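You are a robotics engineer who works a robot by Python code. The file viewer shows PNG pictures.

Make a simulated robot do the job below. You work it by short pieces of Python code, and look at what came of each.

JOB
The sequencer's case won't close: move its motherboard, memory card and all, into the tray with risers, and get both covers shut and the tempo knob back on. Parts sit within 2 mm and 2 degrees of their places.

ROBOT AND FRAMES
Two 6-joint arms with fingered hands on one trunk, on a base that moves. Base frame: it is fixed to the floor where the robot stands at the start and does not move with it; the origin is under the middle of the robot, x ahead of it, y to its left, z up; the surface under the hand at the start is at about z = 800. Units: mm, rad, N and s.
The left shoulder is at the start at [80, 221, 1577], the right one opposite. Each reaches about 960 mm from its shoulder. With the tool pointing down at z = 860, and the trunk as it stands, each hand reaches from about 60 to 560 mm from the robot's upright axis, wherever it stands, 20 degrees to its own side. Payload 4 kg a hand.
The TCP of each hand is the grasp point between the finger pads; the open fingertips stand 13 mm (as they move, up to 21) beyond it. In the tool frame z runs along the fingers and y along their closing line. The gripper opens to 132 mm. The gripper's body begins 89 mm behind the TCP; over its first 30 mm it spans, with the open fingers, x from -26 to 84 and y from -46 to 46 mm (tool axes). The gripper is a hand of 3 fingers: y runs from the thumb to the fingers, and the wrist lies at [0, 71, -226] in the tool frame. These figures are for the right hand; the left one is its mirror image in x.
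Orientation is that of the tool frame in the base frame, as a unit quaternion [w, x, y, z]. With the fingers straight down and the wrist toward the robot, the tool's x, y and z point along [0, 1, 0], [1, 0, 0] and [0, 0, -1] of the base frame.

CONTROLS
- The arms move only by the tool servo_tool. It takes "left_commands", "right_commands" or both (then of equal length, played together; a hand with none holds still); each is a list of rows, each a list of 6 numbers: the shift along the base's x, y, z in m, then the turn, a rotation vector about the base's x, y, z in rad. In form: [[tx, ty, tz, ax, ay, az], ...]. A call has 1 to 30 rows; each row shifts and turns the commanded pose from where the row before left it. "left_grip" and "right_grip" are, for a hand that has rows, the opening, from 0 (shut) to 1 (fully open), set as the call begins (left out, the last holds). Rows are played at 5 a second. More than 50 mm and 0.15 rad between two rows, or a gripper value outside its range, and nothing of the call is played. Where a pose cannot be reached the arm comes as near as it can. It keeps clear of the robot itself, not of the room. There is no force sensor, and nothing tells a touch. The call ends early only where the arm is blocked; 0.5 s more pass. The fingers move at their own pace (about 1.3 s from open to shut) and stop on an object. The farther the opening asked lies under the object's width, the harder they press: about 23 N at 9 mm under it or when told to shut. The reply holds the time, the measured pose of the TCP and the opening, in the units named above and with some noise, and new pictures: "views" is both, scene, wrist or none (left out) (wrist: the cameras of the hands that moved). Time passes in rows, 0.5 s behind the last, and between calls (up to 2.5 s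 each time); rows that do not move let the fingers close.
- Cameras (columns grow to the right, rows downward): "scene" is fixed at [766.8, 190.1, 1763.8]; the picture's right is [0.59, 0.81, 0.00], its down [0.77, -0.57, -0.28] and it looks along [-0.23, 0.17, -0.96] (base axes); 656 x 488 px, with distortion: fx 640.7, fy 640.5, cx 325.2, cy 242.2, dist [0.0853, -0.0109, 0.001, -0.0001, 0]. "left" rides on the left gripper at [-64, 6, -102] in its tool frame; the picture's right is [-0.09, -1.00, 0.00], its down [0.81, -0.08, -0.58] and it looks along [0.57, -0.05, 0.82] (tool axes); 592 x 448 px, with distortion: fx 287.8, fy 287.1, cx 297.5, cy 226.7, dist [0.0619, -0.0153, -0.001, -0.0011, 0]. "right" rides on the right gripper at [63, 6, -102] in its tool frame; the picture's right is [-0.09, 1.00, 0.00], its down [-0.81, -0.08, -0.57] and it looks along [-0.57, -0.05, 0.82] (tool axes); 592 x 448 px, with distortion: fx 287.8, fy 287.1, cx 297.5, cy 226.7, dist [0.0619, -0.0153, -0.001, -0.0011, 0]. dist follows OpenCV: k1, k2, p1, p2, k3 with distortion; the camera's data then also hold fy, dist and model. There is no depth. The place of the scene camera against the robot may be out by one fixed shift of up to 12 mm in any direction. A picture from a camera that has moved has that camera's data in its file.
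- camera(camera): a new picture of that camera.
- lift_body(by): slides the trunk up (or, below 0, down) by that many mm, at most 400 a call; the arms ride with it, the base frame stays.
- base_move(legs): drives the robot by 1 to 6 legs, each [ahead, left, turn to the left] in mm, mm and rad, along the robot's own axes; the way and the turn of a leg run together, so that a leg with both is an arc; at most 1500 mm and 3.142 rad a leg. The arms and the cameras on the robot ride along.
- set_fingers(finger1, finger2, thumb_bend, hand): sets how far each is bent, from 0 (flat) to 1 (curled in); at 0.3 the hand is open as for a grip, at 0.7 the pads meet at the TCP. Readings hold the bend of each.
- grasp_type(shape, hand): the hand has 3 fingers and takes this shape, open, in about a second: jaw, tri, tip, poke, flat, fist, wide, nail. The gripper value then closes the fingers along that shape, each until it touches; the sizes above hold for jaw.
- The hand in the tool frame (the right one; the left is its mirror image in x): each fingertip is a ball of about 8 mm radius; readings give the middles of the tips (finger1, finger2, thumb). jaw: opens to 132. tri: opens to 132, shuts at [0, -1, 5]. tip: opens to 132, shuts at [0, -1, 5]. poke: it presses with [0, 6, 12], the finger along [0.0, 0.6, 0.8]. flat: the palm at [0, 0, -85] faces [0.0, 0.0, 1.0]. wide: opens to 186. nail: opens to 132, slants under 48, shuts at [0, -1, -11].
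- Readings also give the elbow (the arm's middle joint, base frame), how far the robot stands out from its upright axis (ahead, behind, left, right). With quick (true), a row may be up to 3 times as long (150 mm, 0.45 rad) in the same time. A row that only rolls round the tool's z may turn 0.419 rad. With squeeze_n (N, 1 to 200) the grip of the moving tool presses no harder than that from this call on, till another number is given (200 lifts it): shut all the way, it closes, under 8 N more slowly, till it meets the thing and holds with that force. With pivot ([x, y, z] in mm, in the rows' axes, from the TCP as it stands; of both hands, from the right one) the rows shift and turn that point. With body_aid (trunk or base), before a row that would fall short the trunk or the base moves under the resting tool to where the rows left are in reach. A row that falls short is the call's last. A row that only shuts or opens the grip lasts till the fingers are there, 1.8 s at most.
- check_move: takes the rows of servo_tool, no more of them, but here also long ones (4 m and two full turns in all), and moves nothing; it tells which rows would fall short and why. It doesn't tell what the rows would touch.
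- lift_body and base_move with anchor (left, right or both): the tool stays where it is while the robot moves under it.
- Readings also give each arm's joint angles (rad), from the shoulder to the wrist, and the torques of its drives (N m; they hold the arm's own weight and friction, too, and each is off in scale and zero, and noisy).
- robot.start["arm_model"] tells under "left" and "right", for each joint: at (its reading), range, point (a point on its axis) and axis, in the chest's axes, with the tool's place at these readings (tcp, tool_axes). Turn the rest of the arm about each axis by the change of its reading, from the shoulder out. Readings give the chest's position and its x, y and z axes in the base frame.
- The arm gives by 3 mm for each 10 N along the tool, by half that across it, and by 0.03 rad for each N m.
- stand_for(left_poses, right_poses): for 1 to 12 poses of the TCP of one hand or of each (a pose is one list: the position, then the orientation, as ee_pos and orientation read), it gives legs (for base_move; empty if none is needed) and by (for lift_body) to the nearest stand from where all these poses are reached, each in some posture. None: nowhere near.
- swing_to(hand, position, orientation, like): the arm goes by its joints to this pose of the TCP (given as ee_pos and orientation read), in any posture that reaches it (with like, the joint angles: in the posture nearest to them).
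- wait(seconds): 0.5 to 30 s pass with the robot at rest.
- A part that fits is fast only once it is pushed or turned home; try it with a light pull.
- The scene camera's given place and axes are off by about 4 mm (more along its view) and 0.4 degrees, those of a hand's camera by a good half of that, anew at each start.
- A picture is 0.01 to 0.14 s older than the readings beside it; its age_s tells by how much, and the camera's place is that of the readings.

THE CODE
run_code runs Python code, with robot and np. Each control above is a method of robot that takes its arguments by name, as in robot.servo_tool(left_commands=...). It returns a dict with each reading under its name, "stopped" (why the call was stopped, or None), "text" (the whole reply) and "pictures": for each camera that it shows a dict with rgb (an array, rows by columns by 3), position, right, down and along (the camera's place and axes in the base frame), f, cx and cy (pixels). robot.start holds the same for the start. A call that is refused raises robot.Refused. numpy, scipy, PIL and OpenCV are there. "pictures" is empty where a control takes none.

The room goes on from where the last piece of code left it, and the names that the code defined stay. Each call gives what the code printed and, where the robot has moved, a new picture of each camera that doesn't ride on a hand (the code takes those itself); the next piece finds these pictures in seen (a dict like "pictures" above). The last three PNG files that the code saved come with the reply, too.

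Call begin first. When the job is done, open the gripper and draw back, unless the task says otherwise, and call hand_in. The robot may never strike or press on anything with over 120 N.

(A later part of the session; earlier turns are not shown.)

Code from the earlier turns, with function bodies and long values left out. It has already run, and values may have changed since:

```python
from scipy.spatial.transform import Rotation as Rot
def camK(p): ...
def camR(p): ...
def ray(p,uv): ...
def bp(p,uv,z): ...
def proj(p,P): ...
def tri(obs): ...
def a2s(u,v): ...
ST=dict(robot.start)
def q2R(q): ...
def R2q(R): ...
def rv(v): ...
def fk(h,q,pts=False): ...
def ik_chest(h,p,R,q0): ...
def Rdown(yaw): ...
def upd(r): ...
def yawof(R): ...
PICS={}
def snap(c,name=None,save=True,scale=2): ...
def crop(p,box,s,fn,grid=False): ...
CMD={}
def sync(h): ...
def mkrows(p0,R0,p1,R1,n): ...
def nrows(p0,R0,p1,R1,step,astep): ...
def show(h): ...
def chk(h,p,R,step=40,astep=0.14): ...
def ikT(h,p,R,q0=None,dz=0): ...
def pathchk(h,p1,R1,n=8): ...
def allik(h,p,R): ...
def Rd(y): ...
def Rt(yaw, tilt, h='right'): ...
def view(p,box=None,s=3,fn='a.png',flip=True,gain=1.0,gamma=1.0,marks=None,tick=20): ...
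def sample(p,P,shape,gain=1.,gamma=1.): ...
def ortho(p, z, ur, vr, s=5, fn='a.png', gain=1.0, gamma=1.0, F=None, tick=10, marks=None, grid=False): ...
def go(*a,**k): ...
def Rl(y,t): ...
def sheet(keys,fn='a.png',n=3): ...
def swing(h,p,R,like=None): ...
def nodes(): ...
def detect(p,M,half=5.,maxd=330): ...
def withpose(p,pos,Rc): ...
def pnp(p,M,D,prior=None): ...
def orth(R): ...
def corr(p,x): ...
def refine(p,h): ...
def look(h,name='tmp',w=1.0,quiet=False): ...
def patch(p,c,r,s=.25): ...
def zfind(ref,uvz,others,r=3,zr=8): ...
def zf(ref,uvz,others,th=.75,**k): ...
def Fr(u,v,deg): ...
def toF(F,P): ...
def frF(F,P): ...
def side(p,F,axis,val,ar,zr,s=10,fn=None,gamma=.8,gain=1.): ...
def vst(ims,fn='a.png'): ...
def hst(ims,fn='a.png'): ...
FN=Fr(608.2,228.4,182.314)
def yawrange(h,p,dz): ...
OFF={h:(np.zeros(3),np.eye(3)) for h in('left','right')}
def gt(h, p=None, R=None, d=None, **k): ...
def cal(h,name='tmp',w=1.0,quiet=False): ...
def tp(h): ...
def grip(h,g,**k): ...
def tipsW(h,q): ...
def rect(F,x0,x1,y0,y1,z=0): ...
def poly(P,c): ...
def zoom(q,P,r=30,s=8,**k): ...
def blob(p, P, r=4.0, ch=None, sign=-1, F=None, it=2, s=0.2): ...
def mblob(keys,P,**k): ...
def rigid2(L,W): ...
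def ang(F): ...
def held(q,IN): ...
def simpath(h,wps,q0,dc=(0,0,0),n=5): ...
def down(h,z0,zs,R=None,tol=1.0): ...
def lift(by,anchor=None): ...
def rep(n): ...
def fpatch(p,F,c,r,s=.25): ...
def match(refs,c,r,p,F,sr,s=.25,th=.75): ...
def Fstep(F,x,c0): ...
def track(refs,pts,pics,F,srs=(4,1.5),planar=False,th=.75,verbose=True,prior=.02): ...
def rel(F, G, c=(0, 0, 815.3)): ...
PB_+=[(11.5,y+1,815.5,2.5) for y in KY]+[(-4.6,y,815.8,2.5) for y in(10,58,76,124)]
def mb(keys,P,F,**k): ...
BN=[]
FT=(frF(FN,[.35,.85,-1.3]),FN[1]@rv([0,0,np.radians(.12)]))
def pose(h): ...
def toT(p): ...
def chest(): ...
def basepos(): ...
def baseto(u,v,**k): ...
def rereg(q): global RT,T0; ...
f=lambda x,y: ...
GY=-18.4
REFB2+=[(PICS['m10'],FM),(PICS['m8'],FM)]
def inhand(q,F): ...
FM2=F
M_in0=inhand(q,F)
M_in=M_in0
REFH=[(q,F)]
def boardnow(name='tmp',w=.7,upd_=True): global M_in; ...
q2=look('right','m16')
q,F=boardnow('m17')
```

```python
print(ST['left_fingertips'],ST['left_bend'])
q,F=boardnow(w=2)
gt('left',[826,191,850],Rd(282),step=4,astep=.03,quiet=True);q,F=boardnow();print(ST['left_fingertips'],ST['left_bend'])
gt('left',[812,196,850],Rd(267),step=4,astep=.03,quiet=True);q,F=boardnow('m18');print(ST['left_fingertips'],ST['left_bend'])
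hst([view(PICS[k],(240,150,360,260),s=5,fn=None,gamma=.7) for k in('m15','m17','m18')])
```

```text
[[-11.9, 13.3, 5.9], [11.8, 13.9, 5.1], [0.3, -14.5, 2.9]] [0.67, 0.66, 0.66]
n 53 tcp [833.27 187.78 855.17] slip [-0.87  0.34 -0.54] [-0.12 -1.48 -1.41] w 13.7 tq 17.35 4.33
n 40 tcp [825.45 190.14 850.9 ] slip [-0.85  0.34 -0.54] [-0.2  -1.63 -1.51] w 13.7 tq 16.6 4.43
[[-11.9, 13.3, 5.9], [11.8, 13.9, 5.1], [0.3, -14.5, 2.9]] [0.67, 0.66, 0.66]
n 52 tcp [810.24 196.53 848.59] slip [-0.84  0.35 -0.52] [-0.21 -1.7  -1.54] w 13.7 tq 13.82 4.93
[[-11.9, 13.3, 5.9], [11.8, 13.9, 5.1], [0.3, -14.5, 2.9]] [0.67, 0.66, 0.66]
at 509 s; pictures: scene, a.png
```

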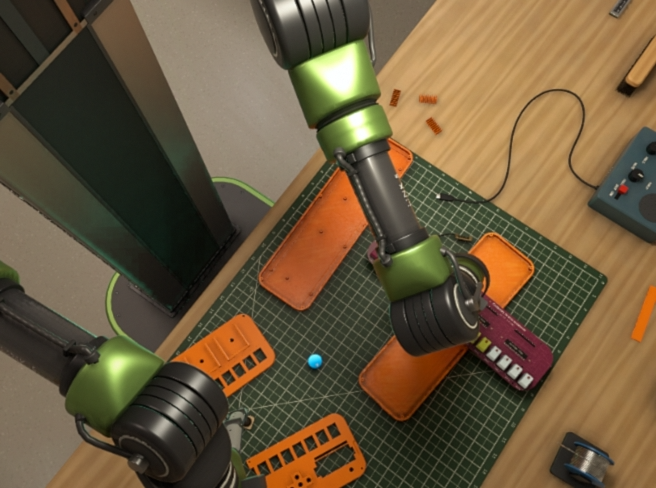

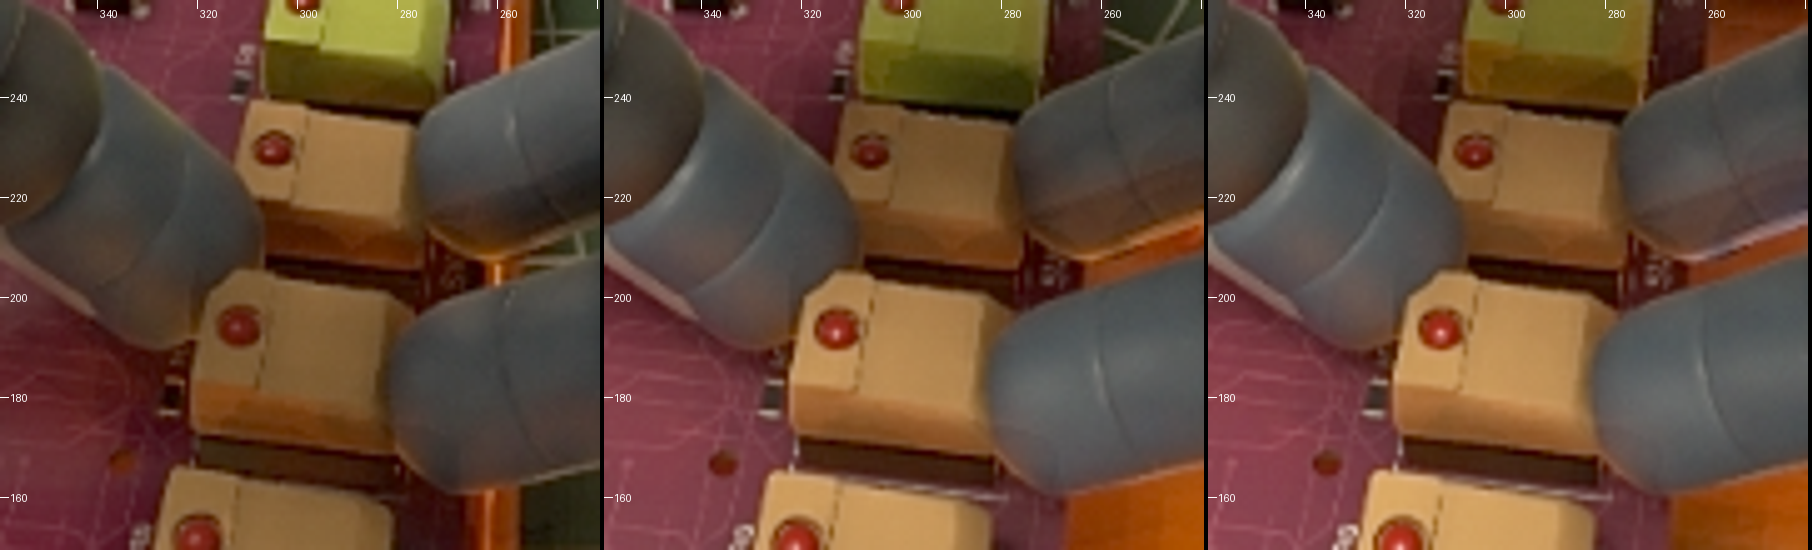

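```python
go('right',[690,-20,930],Rt(150,15),step=10,astep=.05,quiet=True)
go('right',[690,70,905],Rt(158,25),step=8,astep=.05,quiet=True)
q2=look('right','m19');q,F=boardnow(w=0)
view(q2,s=3,gamma=.8)
```

```text
m19 n 105 tcp read [689.17  69.38 905.8 ] vis [688.41  68.99 905.46] yaw 157.84/157.83 w 130.7
n 53 tcp [810.19 196.51 848.58] slip [-0.96  0.37 -0.42] [-0.93 -2.04 -2.08] w 13.9 tq 13.78 4.56
at 516 s; pictures: scene, a.png
```

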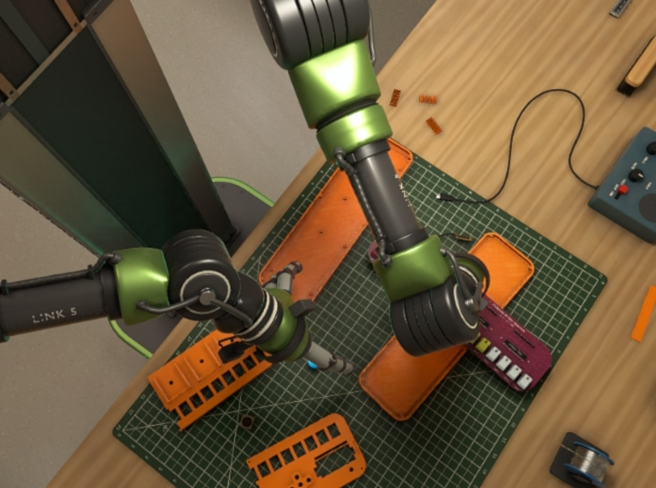

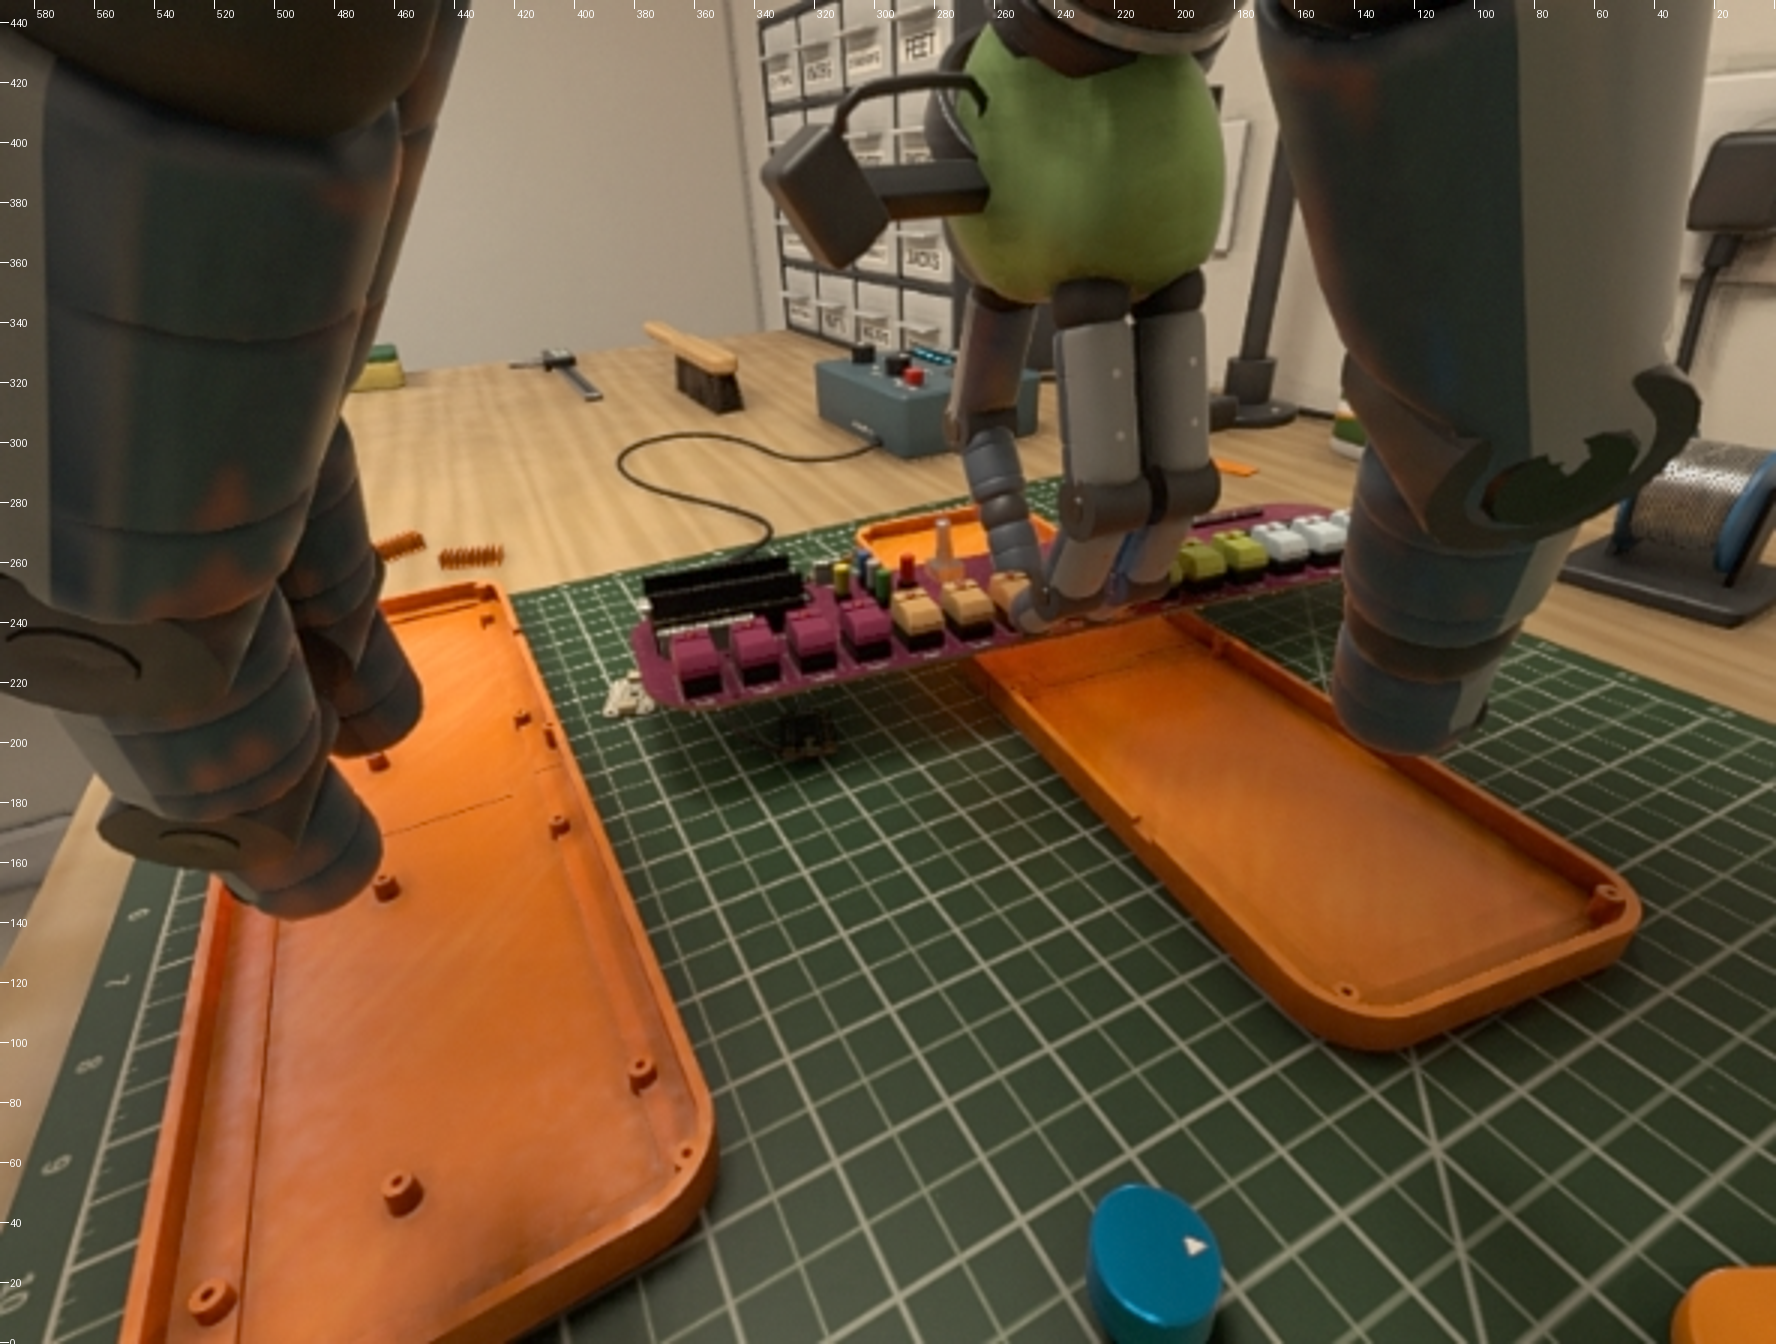

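```python
go('right',[680,20,905],Rt(158,25),step=4,quiet=True)
gt('left',[790,203,853],Rd(247),step=4,astep=.03,quiet=True);q,F=boardnow()
gt('left',[768,212,853],Rd(225),step=4,astep=.03,quiet=True);q,F=boardnow('m20')
q2=look('right','m21',w=0)
view(q2,(180,120,480,320),s=4,gamma=.7);view(q,s=2,fn='b.png')
```

```text
n 77 tcp [787.1  204.49 853.63] slip [-0.94  0.38 -0.44] [-0.86 -2.1  -2.09] w 13.9 tq 11.01 4.72
n 78 tcp [765.29 213.19 852.74] slip [-0.46  0.45 -0.66] [ 0.23 -1.26 -1.78] w 13.5 tq 7.83 5.08
m21 n 124 tcp read [678.82  20.31 904.6 ] vis [678.24  19.83 904.78] yaw 157.84/157.82 w 130.7
at 527 s; pictures: scene, a.png, b.png
```

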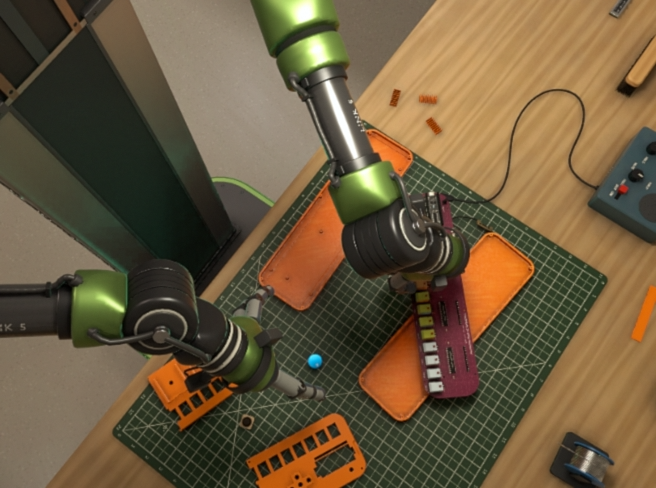

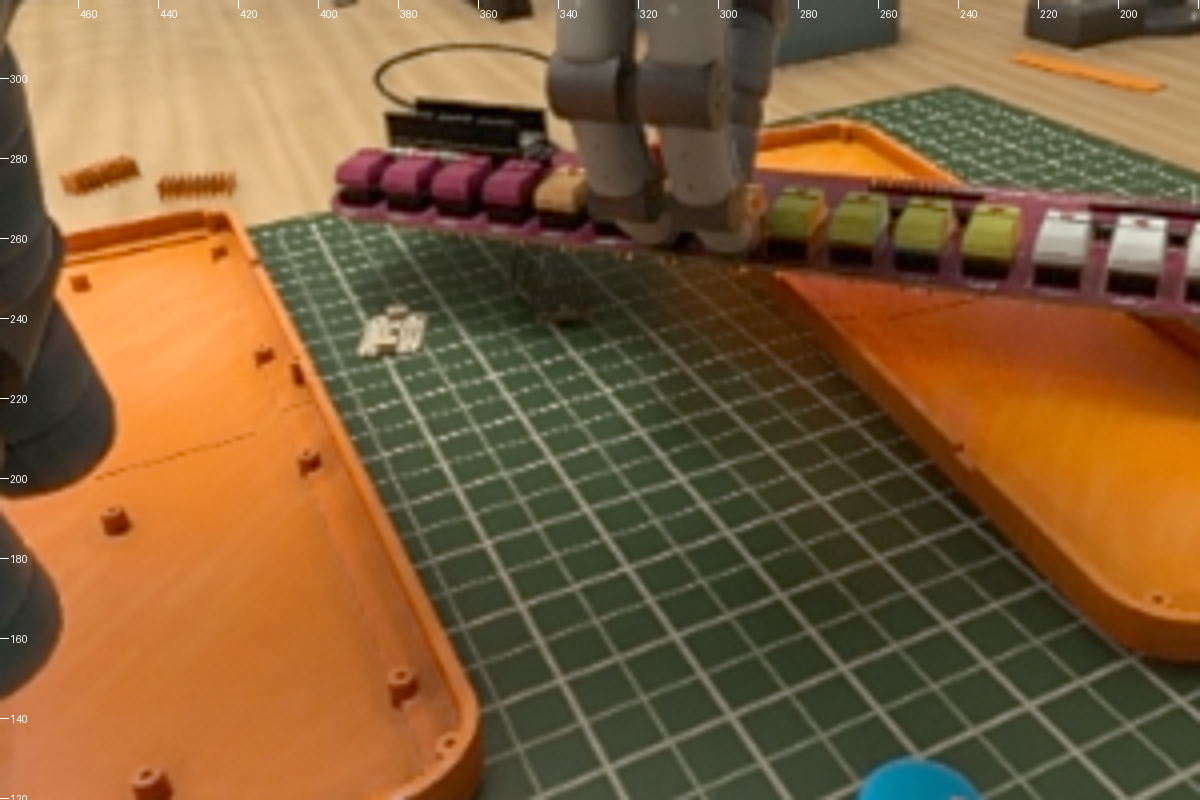

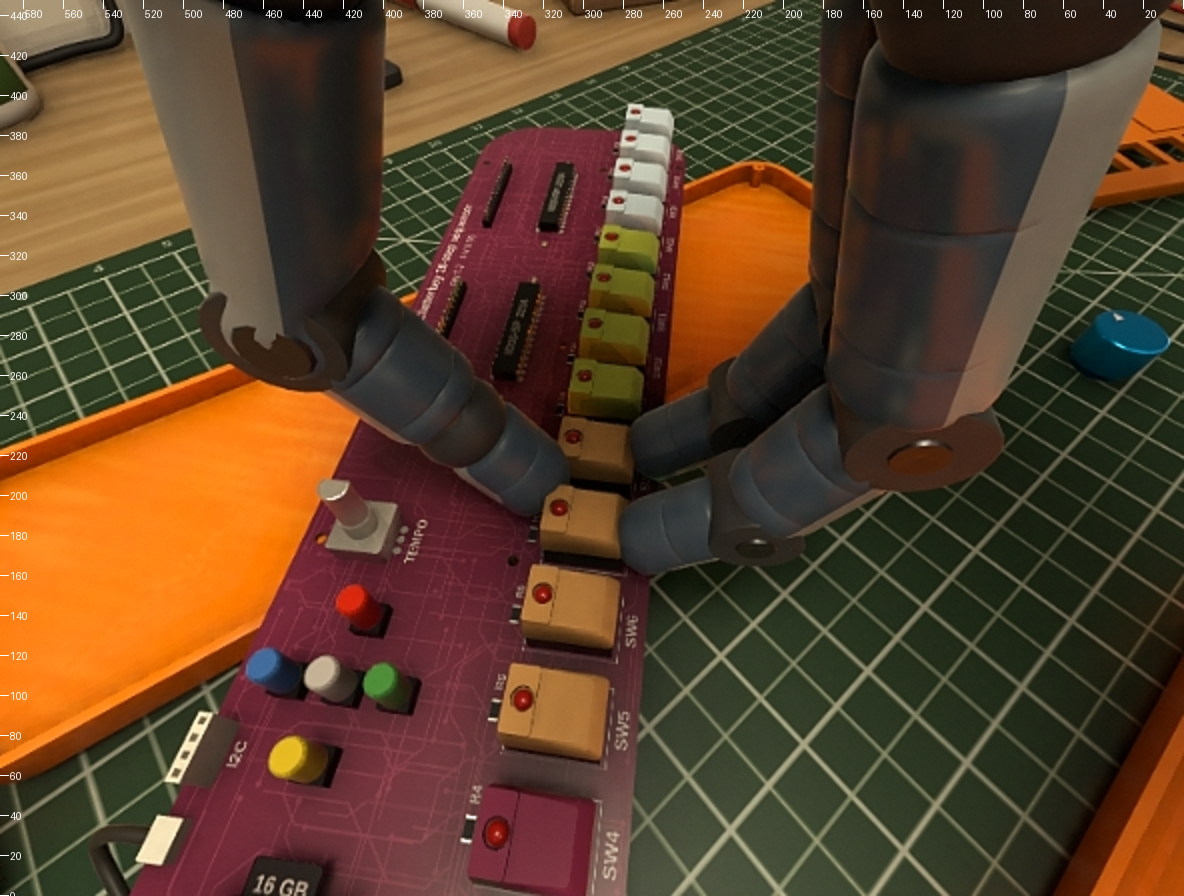

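```python
go('right',[690,-50,930],Rt(158,20),step=5,astep=.03,quiet=True)
baseto(285,165,anchor='left')
q,F=boardnow('m22');print(q['tcp'],yawof(q['R']),yawof(q['Rv']))
```

```text
base (array([286.56, 165.8 ]), np.float64(0.04317083637837893)) [767.37 213.67 852.8 ] [585.9  29.7 931.4]
n 75 tcp [766.19 213.11 852.44] slip [-0.52  0.47 -0.67] [ 0.2  -1.41 -1.98] w 13.4 tq 16.79 4.82
[767.37 213.67 852.9 ] -134.5973303092203 -134.7150684928803
at 536 s; pictures: scene
```

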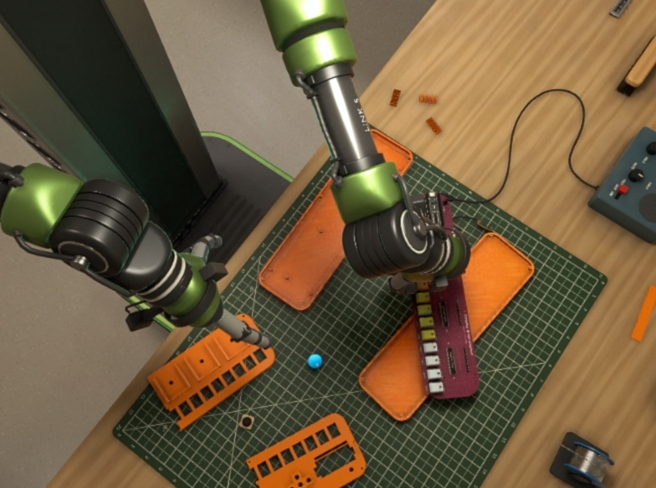

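```python
rereg(q)
def toolfor(F,IN):
    R=F[1]@IN[1].T;return F[0]-R@IN[0],R
gt('left',[735,235,853],Rd(203),step=4,astep=.03,quiet=True);q,F=boardnow()
gt('left',[700,258,853],Rd(184.4),step=4,astep=.03,quiet=True);q,F=boardnow()
gt('left',[650,256,853],Rd(184.4),step=4,astep=.03,quiet=True);q,F=boardnow('m23')
view(q,s=2,fn='b.png')
```

```text
rereg -0.11773484406860962 [-1.17 -0.55 -0.46]
n 50 tcp [735.92 236.31 853.05] slip [-0.57  0.48 -0.77] [-0.74 -1.29 -2.43] w 12.9 tq 12.83 5.58
n 22 tcp [698.78 259.11 853.56] slip [-0.58  0.49 -0.79] [-0.82 -1.29 -2.48] w 12.9 tq 8.9 5.37
n 33 tcp [649.5  257.02 852.67] slip [-0.74  0.5  -0.67] [-1.63 -1.3  -2.48] w 13.9 tq 6.33 5.13
at 546 s; pictures: scene, b.png
```

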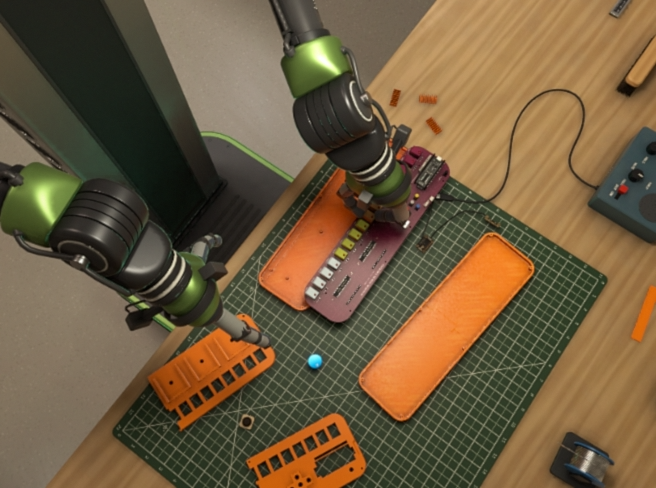

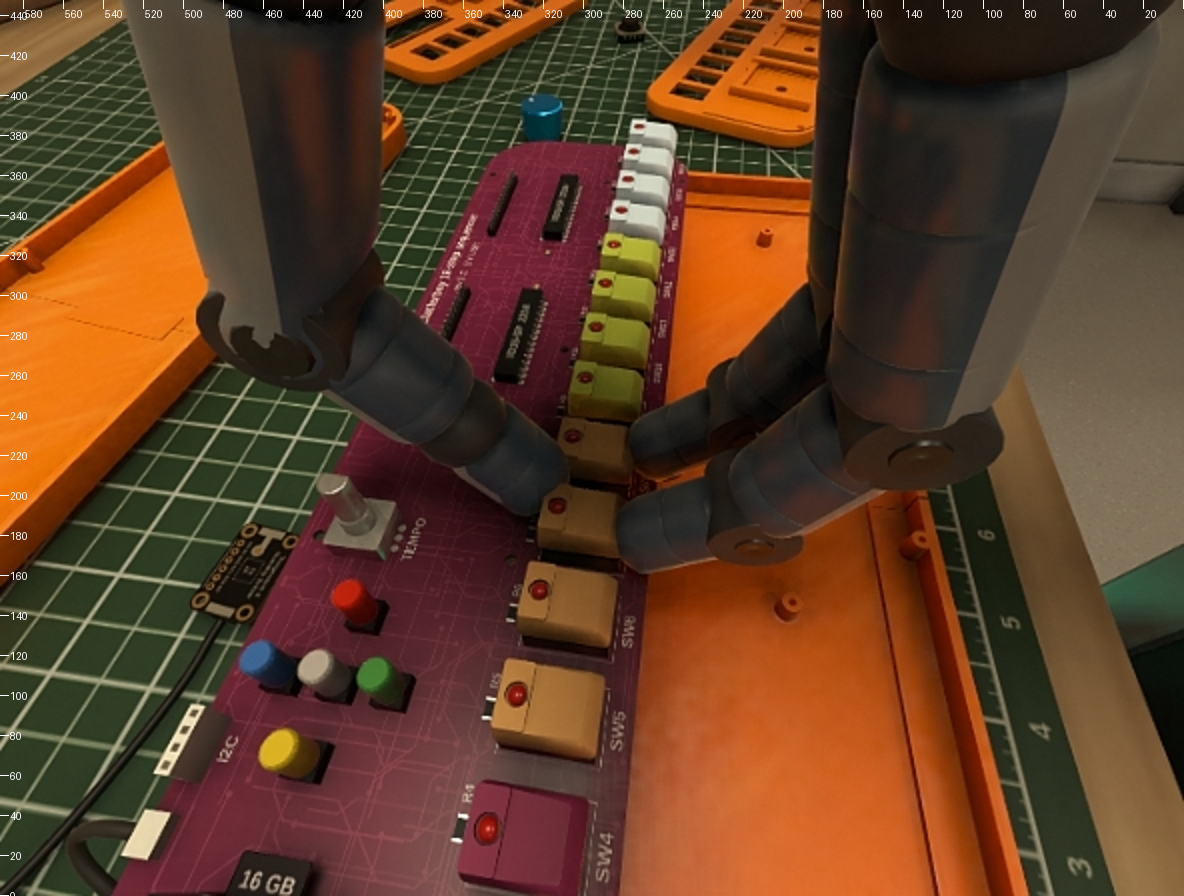

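```python
go('right',[740,60,920],Rt(175,25),step=6,astep=.03,quiet=True)
go('right',[770,160,872],Rt(185,33),step=5,astep=.03,quiet=True)
q2=look('right','m24');q,F=boardnow(w=0)
view(q2,(240,110,520,300),s=6,gamma=.6)
```

```text
Traceback (most recent call last):
  File "code93", line 3, in <module>
    go('right',[770,160,872],Rt(185,33),step=5,astep=.03,quiet=True)
    ~~^^^^^^^^^^^^^^^^^^^^^^^^^^^^^^^^^^^^^^^^^^^^^^^^^^^^^^^^^^^^^^
  File "code14", line 6, in go
    with contextlib.redirect_stdout(b): ok=_go(*a,**k)
                                           ~~~^^^^^^^^
  File "code9", line 12, in go
    if not t.startswith('every row'): raise Exception(t)
                                      ^^^^^^^^^^^^^^^^^^
Exception: right hand would fall short: row 13, 18, 23 (row 13: joint 6 at its end (1 is at the shoulder); short by 4.0 mm and 0.017 rad; another posture of the arm reaches the last pose; with body_aid the robot looks for a place from which the rows are in reach)
right fingertips at the last pose, as now bent (base frame): [[620.0, 348.0, 861.0], [612.0, 367.0, 875.0], [754.0, 414.0, 869.0]]
at 552 s; pictures: scene
```

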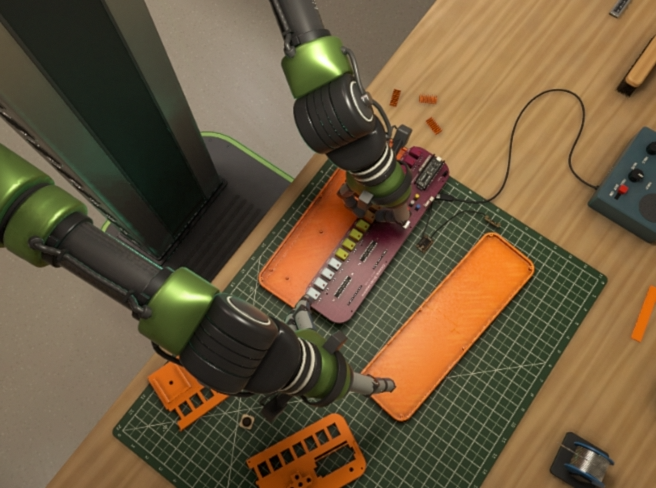

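```python
go('right',[795,170,895],Rt(182,10),step=6,astep=.03,quiet=True)
q2=look('right','m24');q,F=boardnow(w=0)
view(q2,(260,130,520,360),s=5,gamma=.6)
```

```text
m24 n 132 tcp read [793.05 169.76 896.8 ] vis [793.53 168.82 896.42] yaw -178.13/-178.01 w 130.7
n 33 tcp [650.04 257.39 852.45] slip [-0.84  0.55 -0.81] [-0.52 -1.7  -1.6 ] w 13.7 tq 5.91 5.38
at 558 s; pictures: scene, a.png
```

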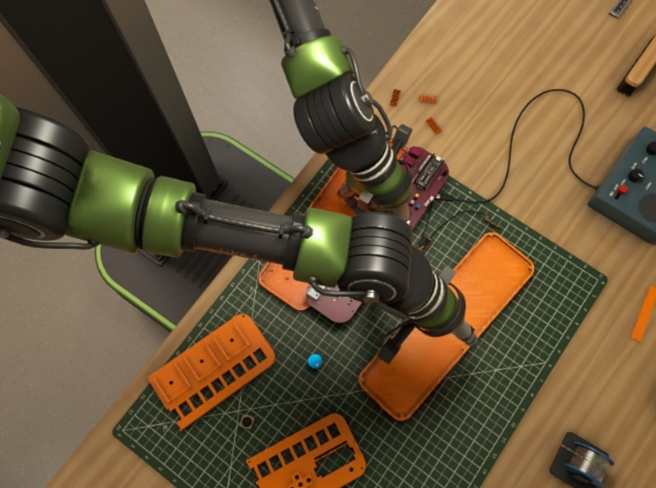

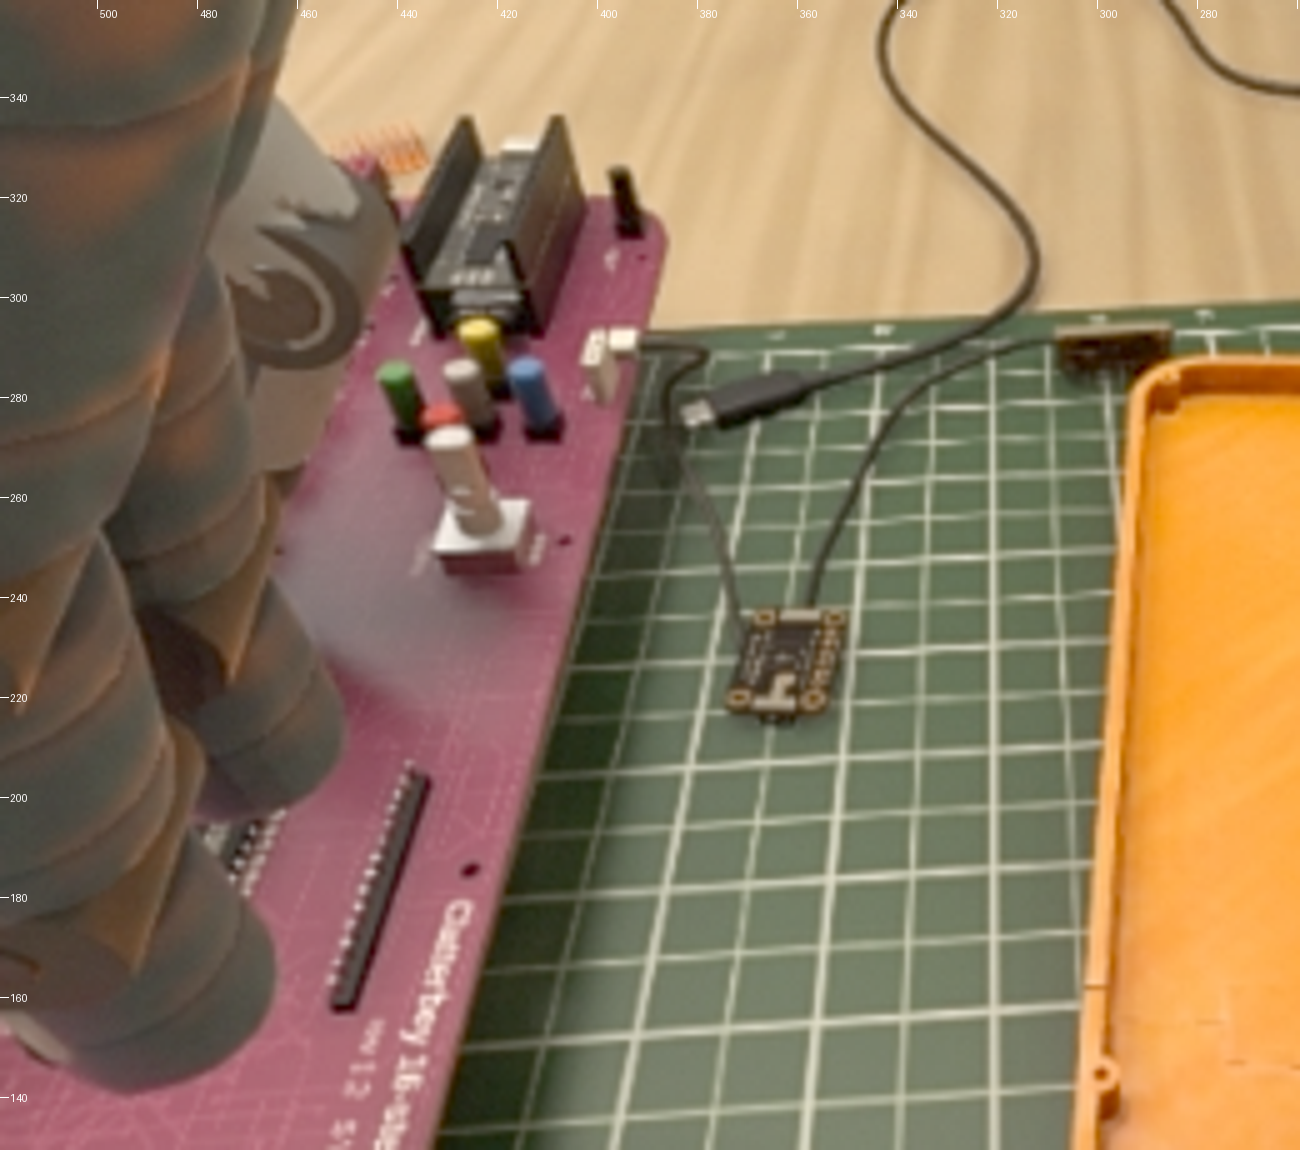

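```python
gt('left',[628,288,853],Rd(184.4),step=4,quiet=True)
gt('left',[590,280,853],Rd(184.4),step=4,quiet=True);q,F=boardnow()
p,R=toolfor((FT[0]+[0,0,20],FT[1]),M_in)
gt('left',p,R,step=3,astep=.01,quiet=True);q,F=boardnow('m25');print(rel(F,FT,(0,-13,815)))
q2=look('right','m26',w=0)
view(q2,(260,130,560,360),s=5,gamma=.6);view(q,s=2,fn='b.png')
```

```text
n 54 tcp [590.04 282.06 852.72] slip [-0.88  0.58 -0.82] [-0.25 -2.02 -1.84] w 13.7 tq 1.67 5.28
n 53 tcp [582.74 246.69 849.85] slip [-0.89  0.58 -0.86] [-0.73 -1.88 -1.67] w 13.7 tq 2.03 4.94
(array([-0.87, -1.44, 20.33]), array([-0.17, -0.01,  0.29]))
m26 n 173 tcp read [793.08 169.85 896.8 ] vis [793.49 168.92 896.32] yaw -178.13/-178.02 w 130.7
at 567 s; pictures: scene, a.png, b.png
```

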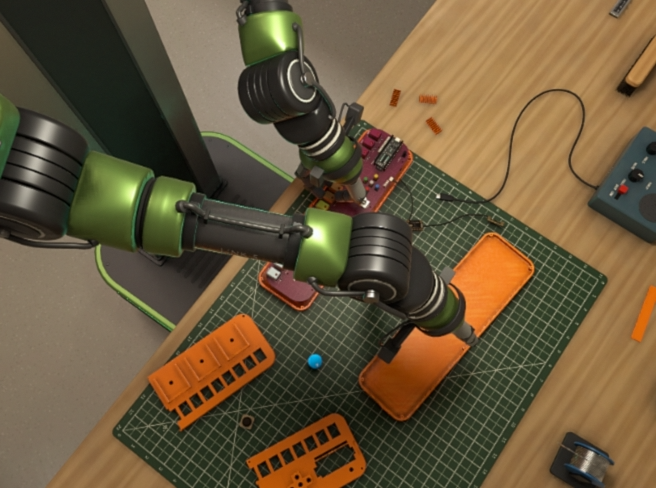

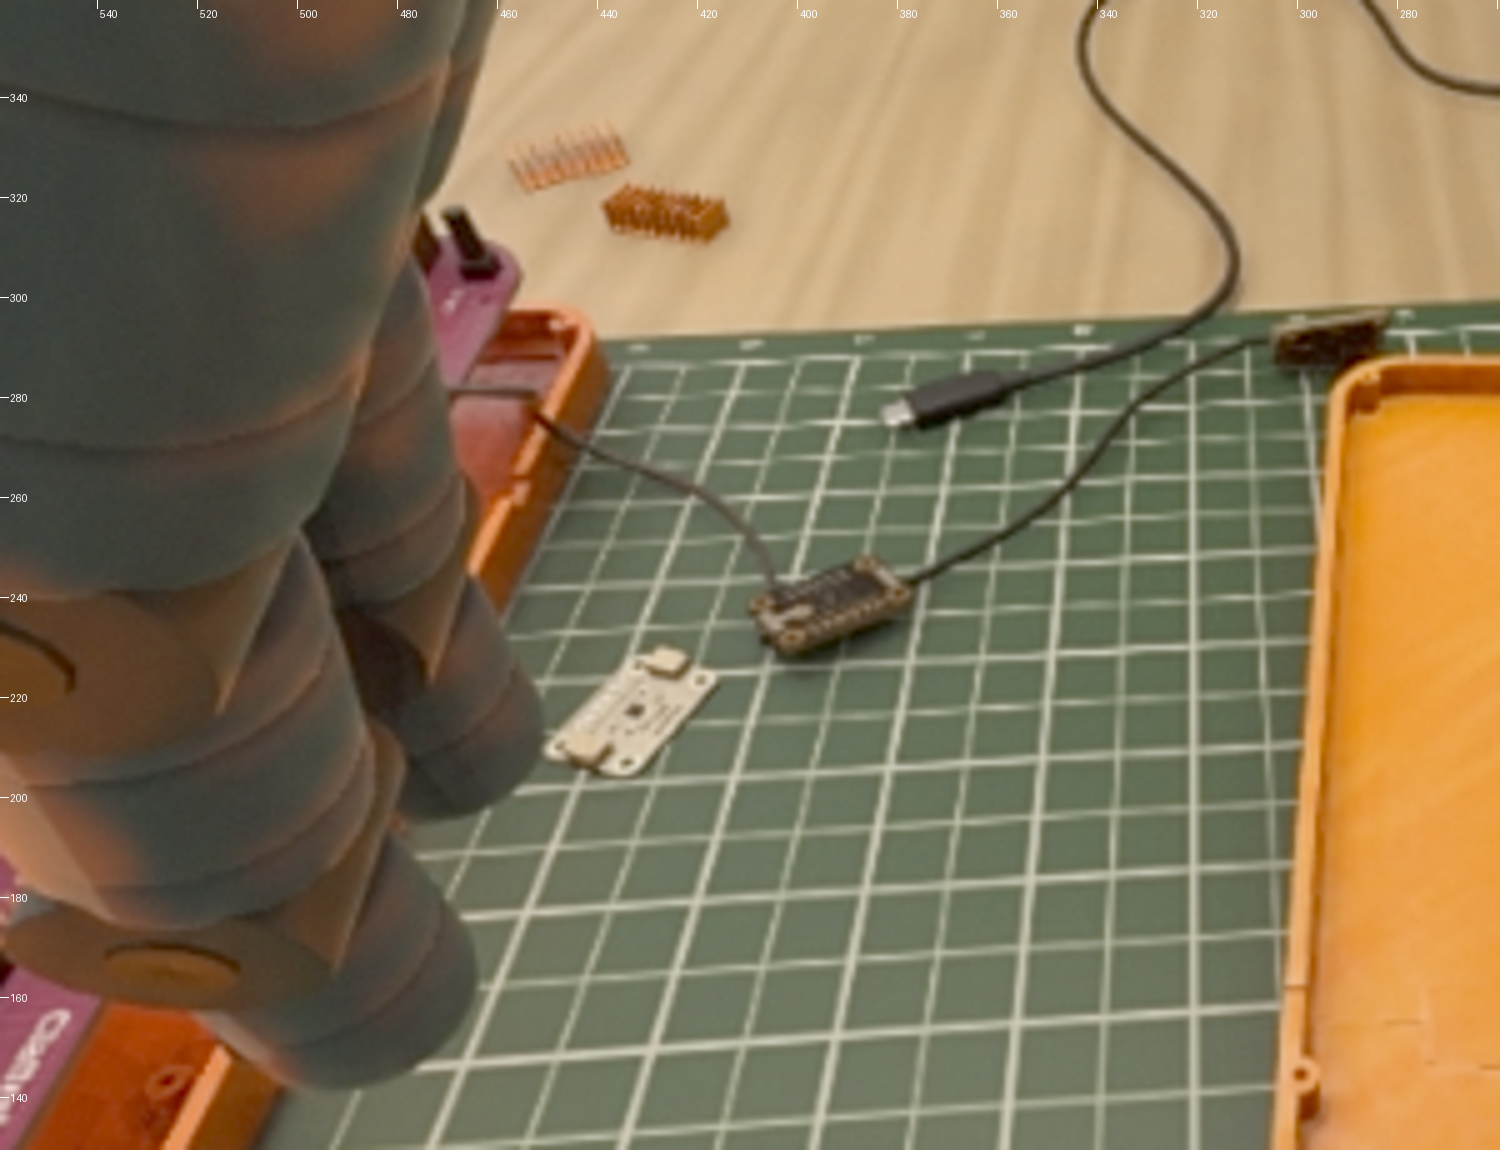

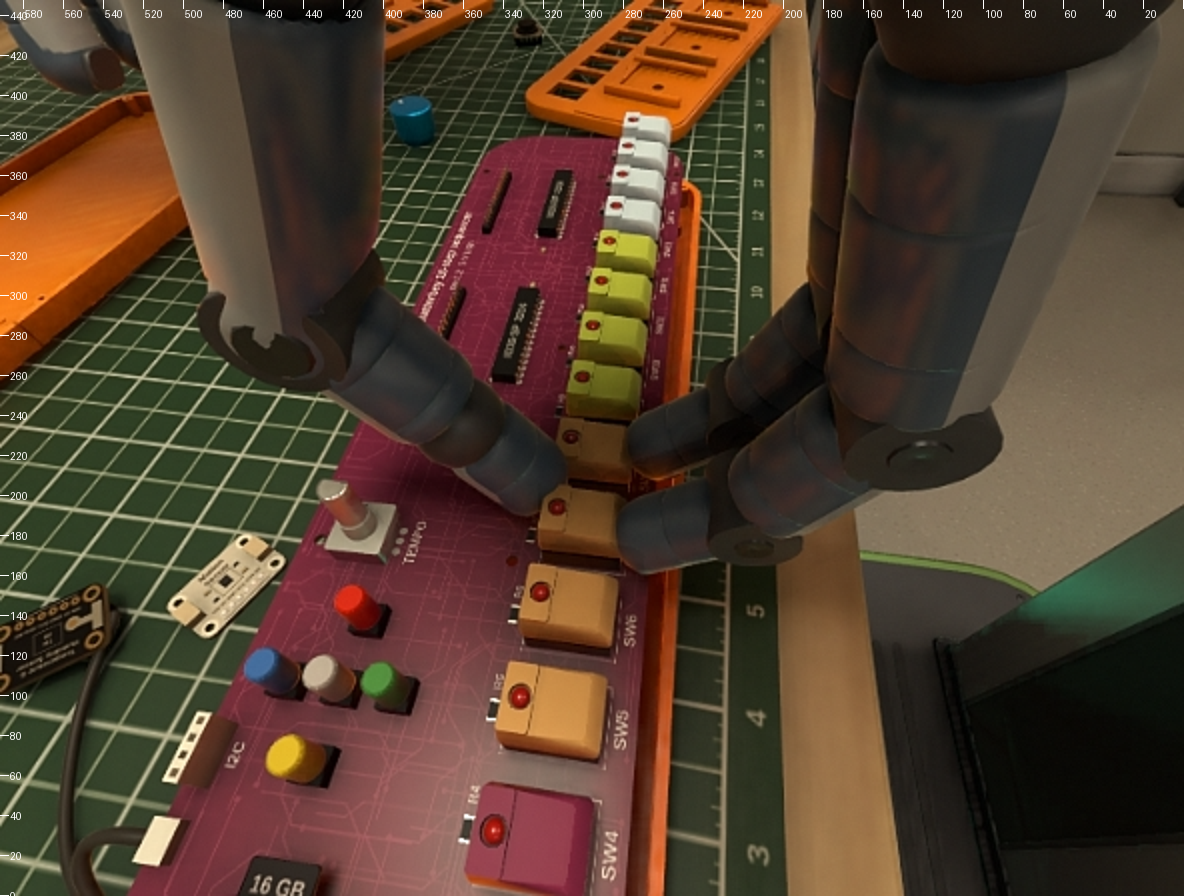

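```python
go('right',[740,100,910],Rt(170,10),step=7,astep=.03,quiet=True)
go('right',[640,110,895],Rt(150,15),step=7,astep=.03,quiet=True)
q2=look('right','m27');q,F=boardnow(w=0);print(rel(F,FT,(0,-13,815)))
F2=track(REFB2,PB_,[q2],F);print('right cam',rel(F2,FT,(0,-13,815)))
F3=track(REFB2,PB_,[q,q2],F);print('both',rel(F3,FT,(0,-13,815)))
print([blob(q2,b,F=FN,r=1.9,ch=(.5,.5,0))-b for b in BN[4:]+BN[:1]])
view(q2,s=2,gamma=.8)
```

```text
right pos [633.79 111.13 896.5 ] yaw 150.2 z [ 0.13  0.22 -0.97] w 130.7 q [-0.679, -0.374, 0.0, 1.772, -0.688, -1.026, -1.56]
  err [-6.21  1.13  1.5 ]
m27 n 151 tcp read [633.57 111.1  896.4 ] vis [634.83 110.4  896.58] yaw 150.21/150.27 w 130.7
n 53 tcp [582.37 246.43 849.99] slip [-0.8   0.58 -1.  ] [-1.53 -1.23 -1.91] w 13.3 tq 2.57 5.26
(array([-0.5 , -1.25, 20.52]), array([-1.  ,  0.65,  0.08]))
track n [46] inl 42 med 0.18
right cam (array([-0.25, -1.09, 20.63]), array([-1.04,  0.41,  0.14]))
track n [43, 46] inl 82 med 0.16
both (array([-0.43, -1.23, 20.46]), array([-1.03,  0.56,  0.07]))
Traceback (most recent call last):
  File "code96", line 7, in <module>
    print([blob(q2,b,F=FN,r=1.9,ch=(.5,.5,0))-b for b in BN[4:]+BN[:1]])
           ~~~~~~~~~~~~~~~~~~~~~~~~~~~~~~~~~~^~
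TypeError: unsupported operand type(s) for -: 'NoneType' and 'float'
at 575 s; pictures: scene
```

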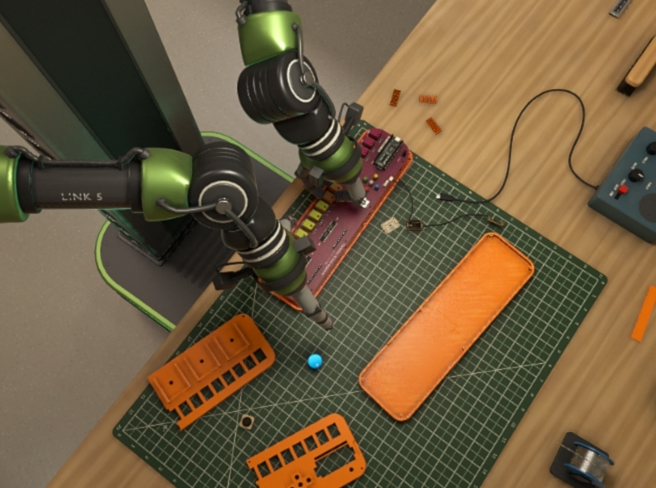

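```python
for b in BN[4:]:
    o=blob(q2,b,F=FN,r=1.9,ch=(.5,.5,0));print(None if o is None else o-b)
CB=np.array([0,-13,815.3])
def servo_part(h,F,Fdes,c,gain=1.,step=1.5,rot=True):
    # move the hand so that part point c and the part's rotation go to Fdes
    dR=Fdes[1]@F[1].T if rot else np.eye(3)
    dR=rv(Rot.from_matrix(dR).as_rotvec()*gain)
    pc=frF(F,c);pd=pc+(frF(Fdes,c)-pc)*gain
    p,R=tp(h);pn=pd+dR@(p-pc)
    go(h,CMD[h][0]+pn-p,dR@CMD[h][1],step=step,astep=.006,quiet=True,check=False)
def both(name='tmp'):
    q,F=boardnow(name);q2=look('right',name+'r',w=0,quiet=True)
    F3=track(REFB2,PB_,[q,q2],F,srs=(1.5,),verbose=False);print('   left',rel(F,FT,CB),'both',rel(F3,FT,CB))
    return F3
cal('left',quiet=True,w=0)
servo_part('left',F3,(FT[0]+[0,0,9],FT[1]),CB);F3=both('m28')
view(PICS['m28r'],(120,40,480,360),s=4,gamma=.8)
```

```text
[0.01 0.11 0.  ]
None
n 45 tcp [580.32 245.28 838.74] slip [-0.89  0.61 -0.99] [-1.4  -1.28 -1.61] w 13.5 tq 2.21 5.07
   left (array([ 1.54, -0.07,  9.26]), array([-0.22,  0.44,  0.36])) both (array([ 1.61, -0.1 ,  9.28]), array([-0.23,  0.34,  0.37]))
at 577 s; pictures: scene, a.png
```

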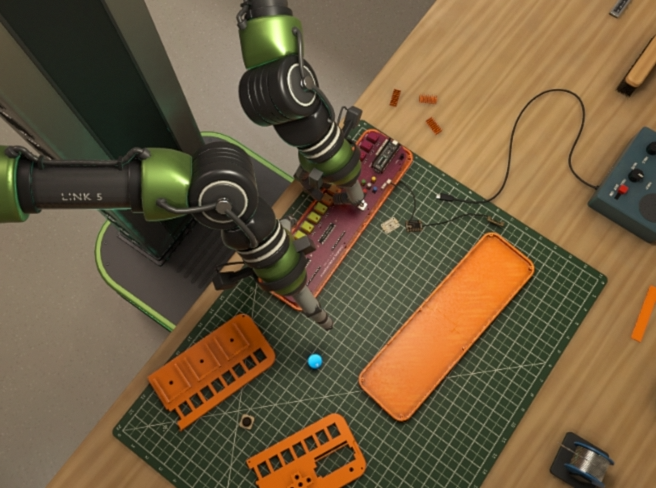

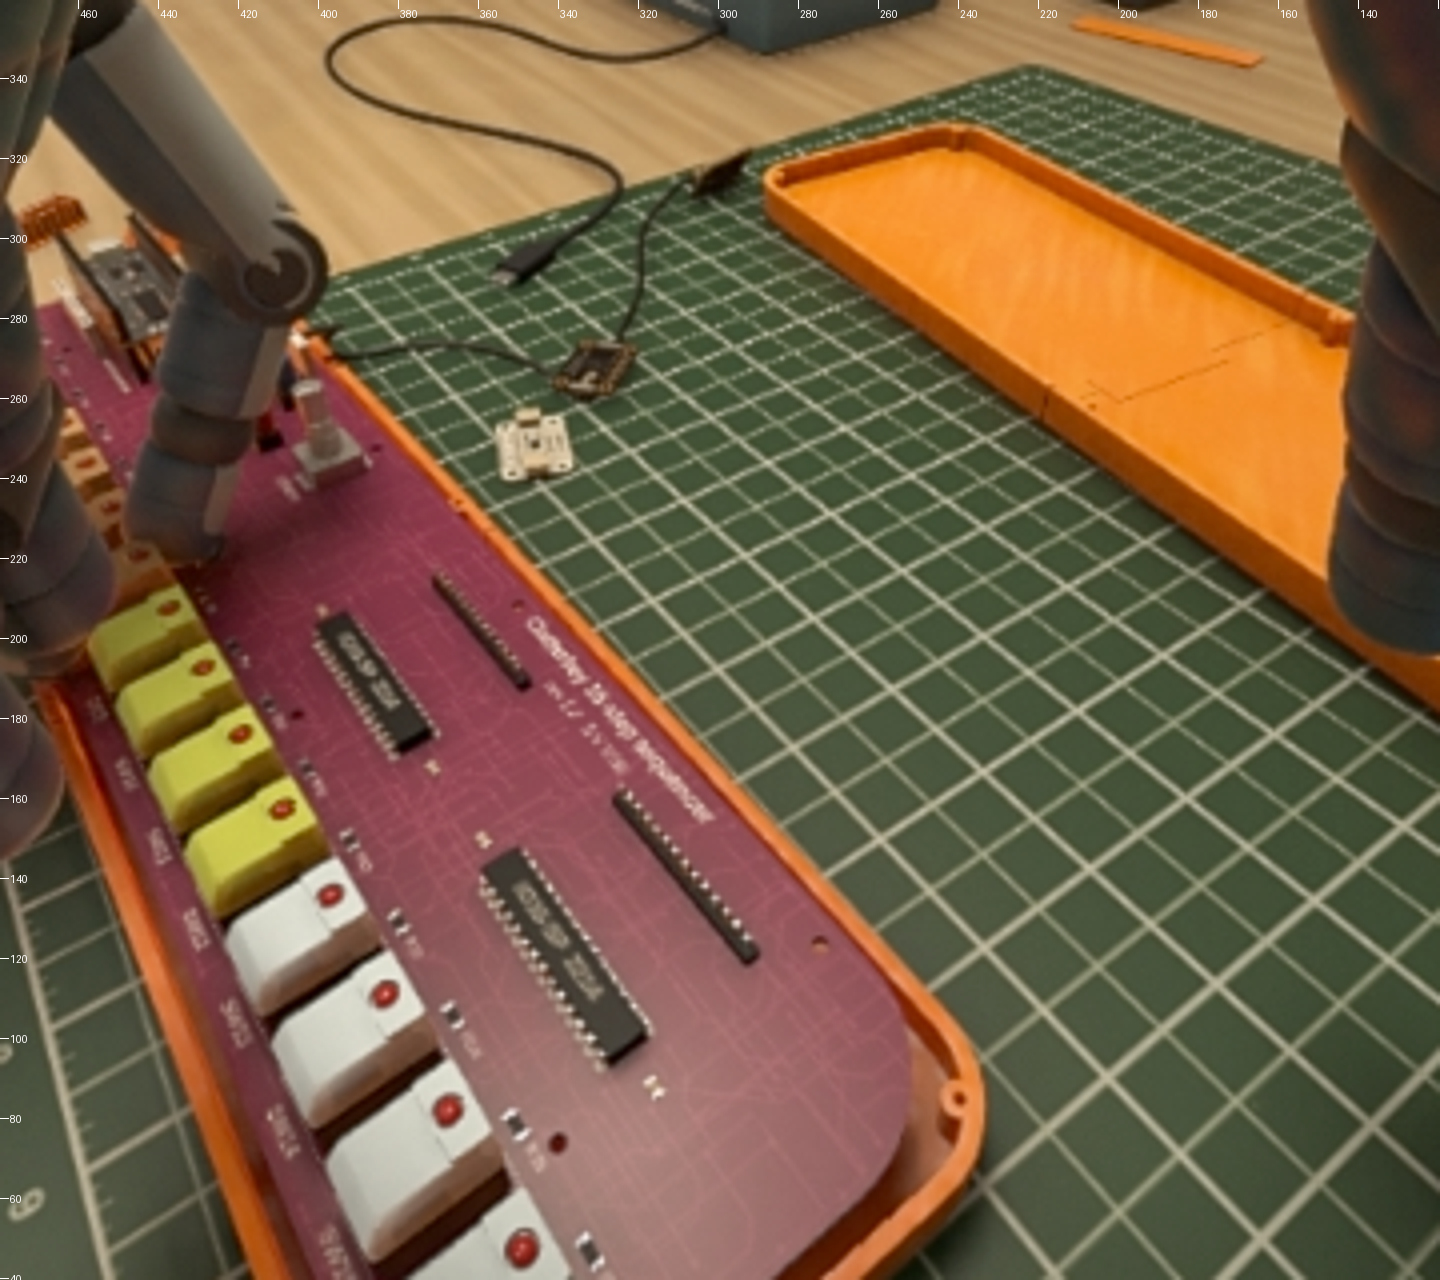

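```python
servo_part('left',F3,(FT[0]+[0,0,6.5],FT[1]),CB,gain=.8,step=1);F3=both('m29')
for i in range(4):
    d,r=rel(F3,FT,CB)
    if abs(d[0])<.25 and abs(d[1])<.6 and np.abs(r).max()<.35: break
    servo_part('left',F3,(FT[0]+[0,0,5.8],FT[1]),CB,gain=.7,step=.5);F3=both('m29')
zoom(PICS['m29r'],frF(FN,[-45,-88,818]),r=40,s=10,gamma=.6).save('a.png');view(PICS['m29'],(380,0,592,200),s=4,fn='b.png',gamma=.6)
```

```text
n 44 tcp [581.7  246.3  836.64] slip [-0.89  0.61 -0.99] [-1.67 -1.15 -1.58] w 13.5 tq 2.59 5.01
   left (array([ 0.28, -0.79,  7.02]), array([-0.25,  0.13, -0.16])) both (array([ 0.35, -0.82,  7.04]), array([-0.28,  0.04, -0.14]))
n 45 tcp [581.32 245.28 835.52] slip [-0.88  0.61 -0.98] [-1.67 -1.16 -1.58] w 13.5 tq 2.35 5.0
   left (array([0.71, 0.22, 5.9 ]), array([-0.25,  0.1 , -0.16])) both (array([0.78, 0.19, 5.92]), array([-0.28,  0.06, -0.14]))
n 44 tcp [582.66 245.86 835.61] slip [-0.88  0.61 -1.  ] [-1.7  -1.15 -1.57] w 13.5 tq 2.58 4.87
   left (array([-0.61, -0.12,  5.96]), array([ 0.41, -0.06, -0.15])) both (array([-0.54, -0.14,  5.98]), array([ 0.38, -0.14, -0.14]))
n 44 tcp [582.52 246.08 835.51] slip [-0.9   0.63 -1.03] [-1.67 -1.16 -1.6 ] w 13.5 tq 2.4 4.8
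   left (array([-0.6 , -0.59,  5.91]), array([0.11, 0.19, 0.23])) both (array([-0.5 , -0.65,  5.99]), array([0.07, 0.08, 0.25]))
n 44 tcp [582.29 245.52 834.92] slip [-0.89  0.62 -1.02] [-1.69 -1.15 -1.58] w 13.5 tq 2.74 5.03
   left (array([-0.34, -0.05,  5.32]), array([0.1 , 0.16, 0.24])) both (array([-0.27, -0.07,  5.33]), array([0.09, 0.07, 0.25]))
at 585 s; pictures: scene, a.png, b.png
```

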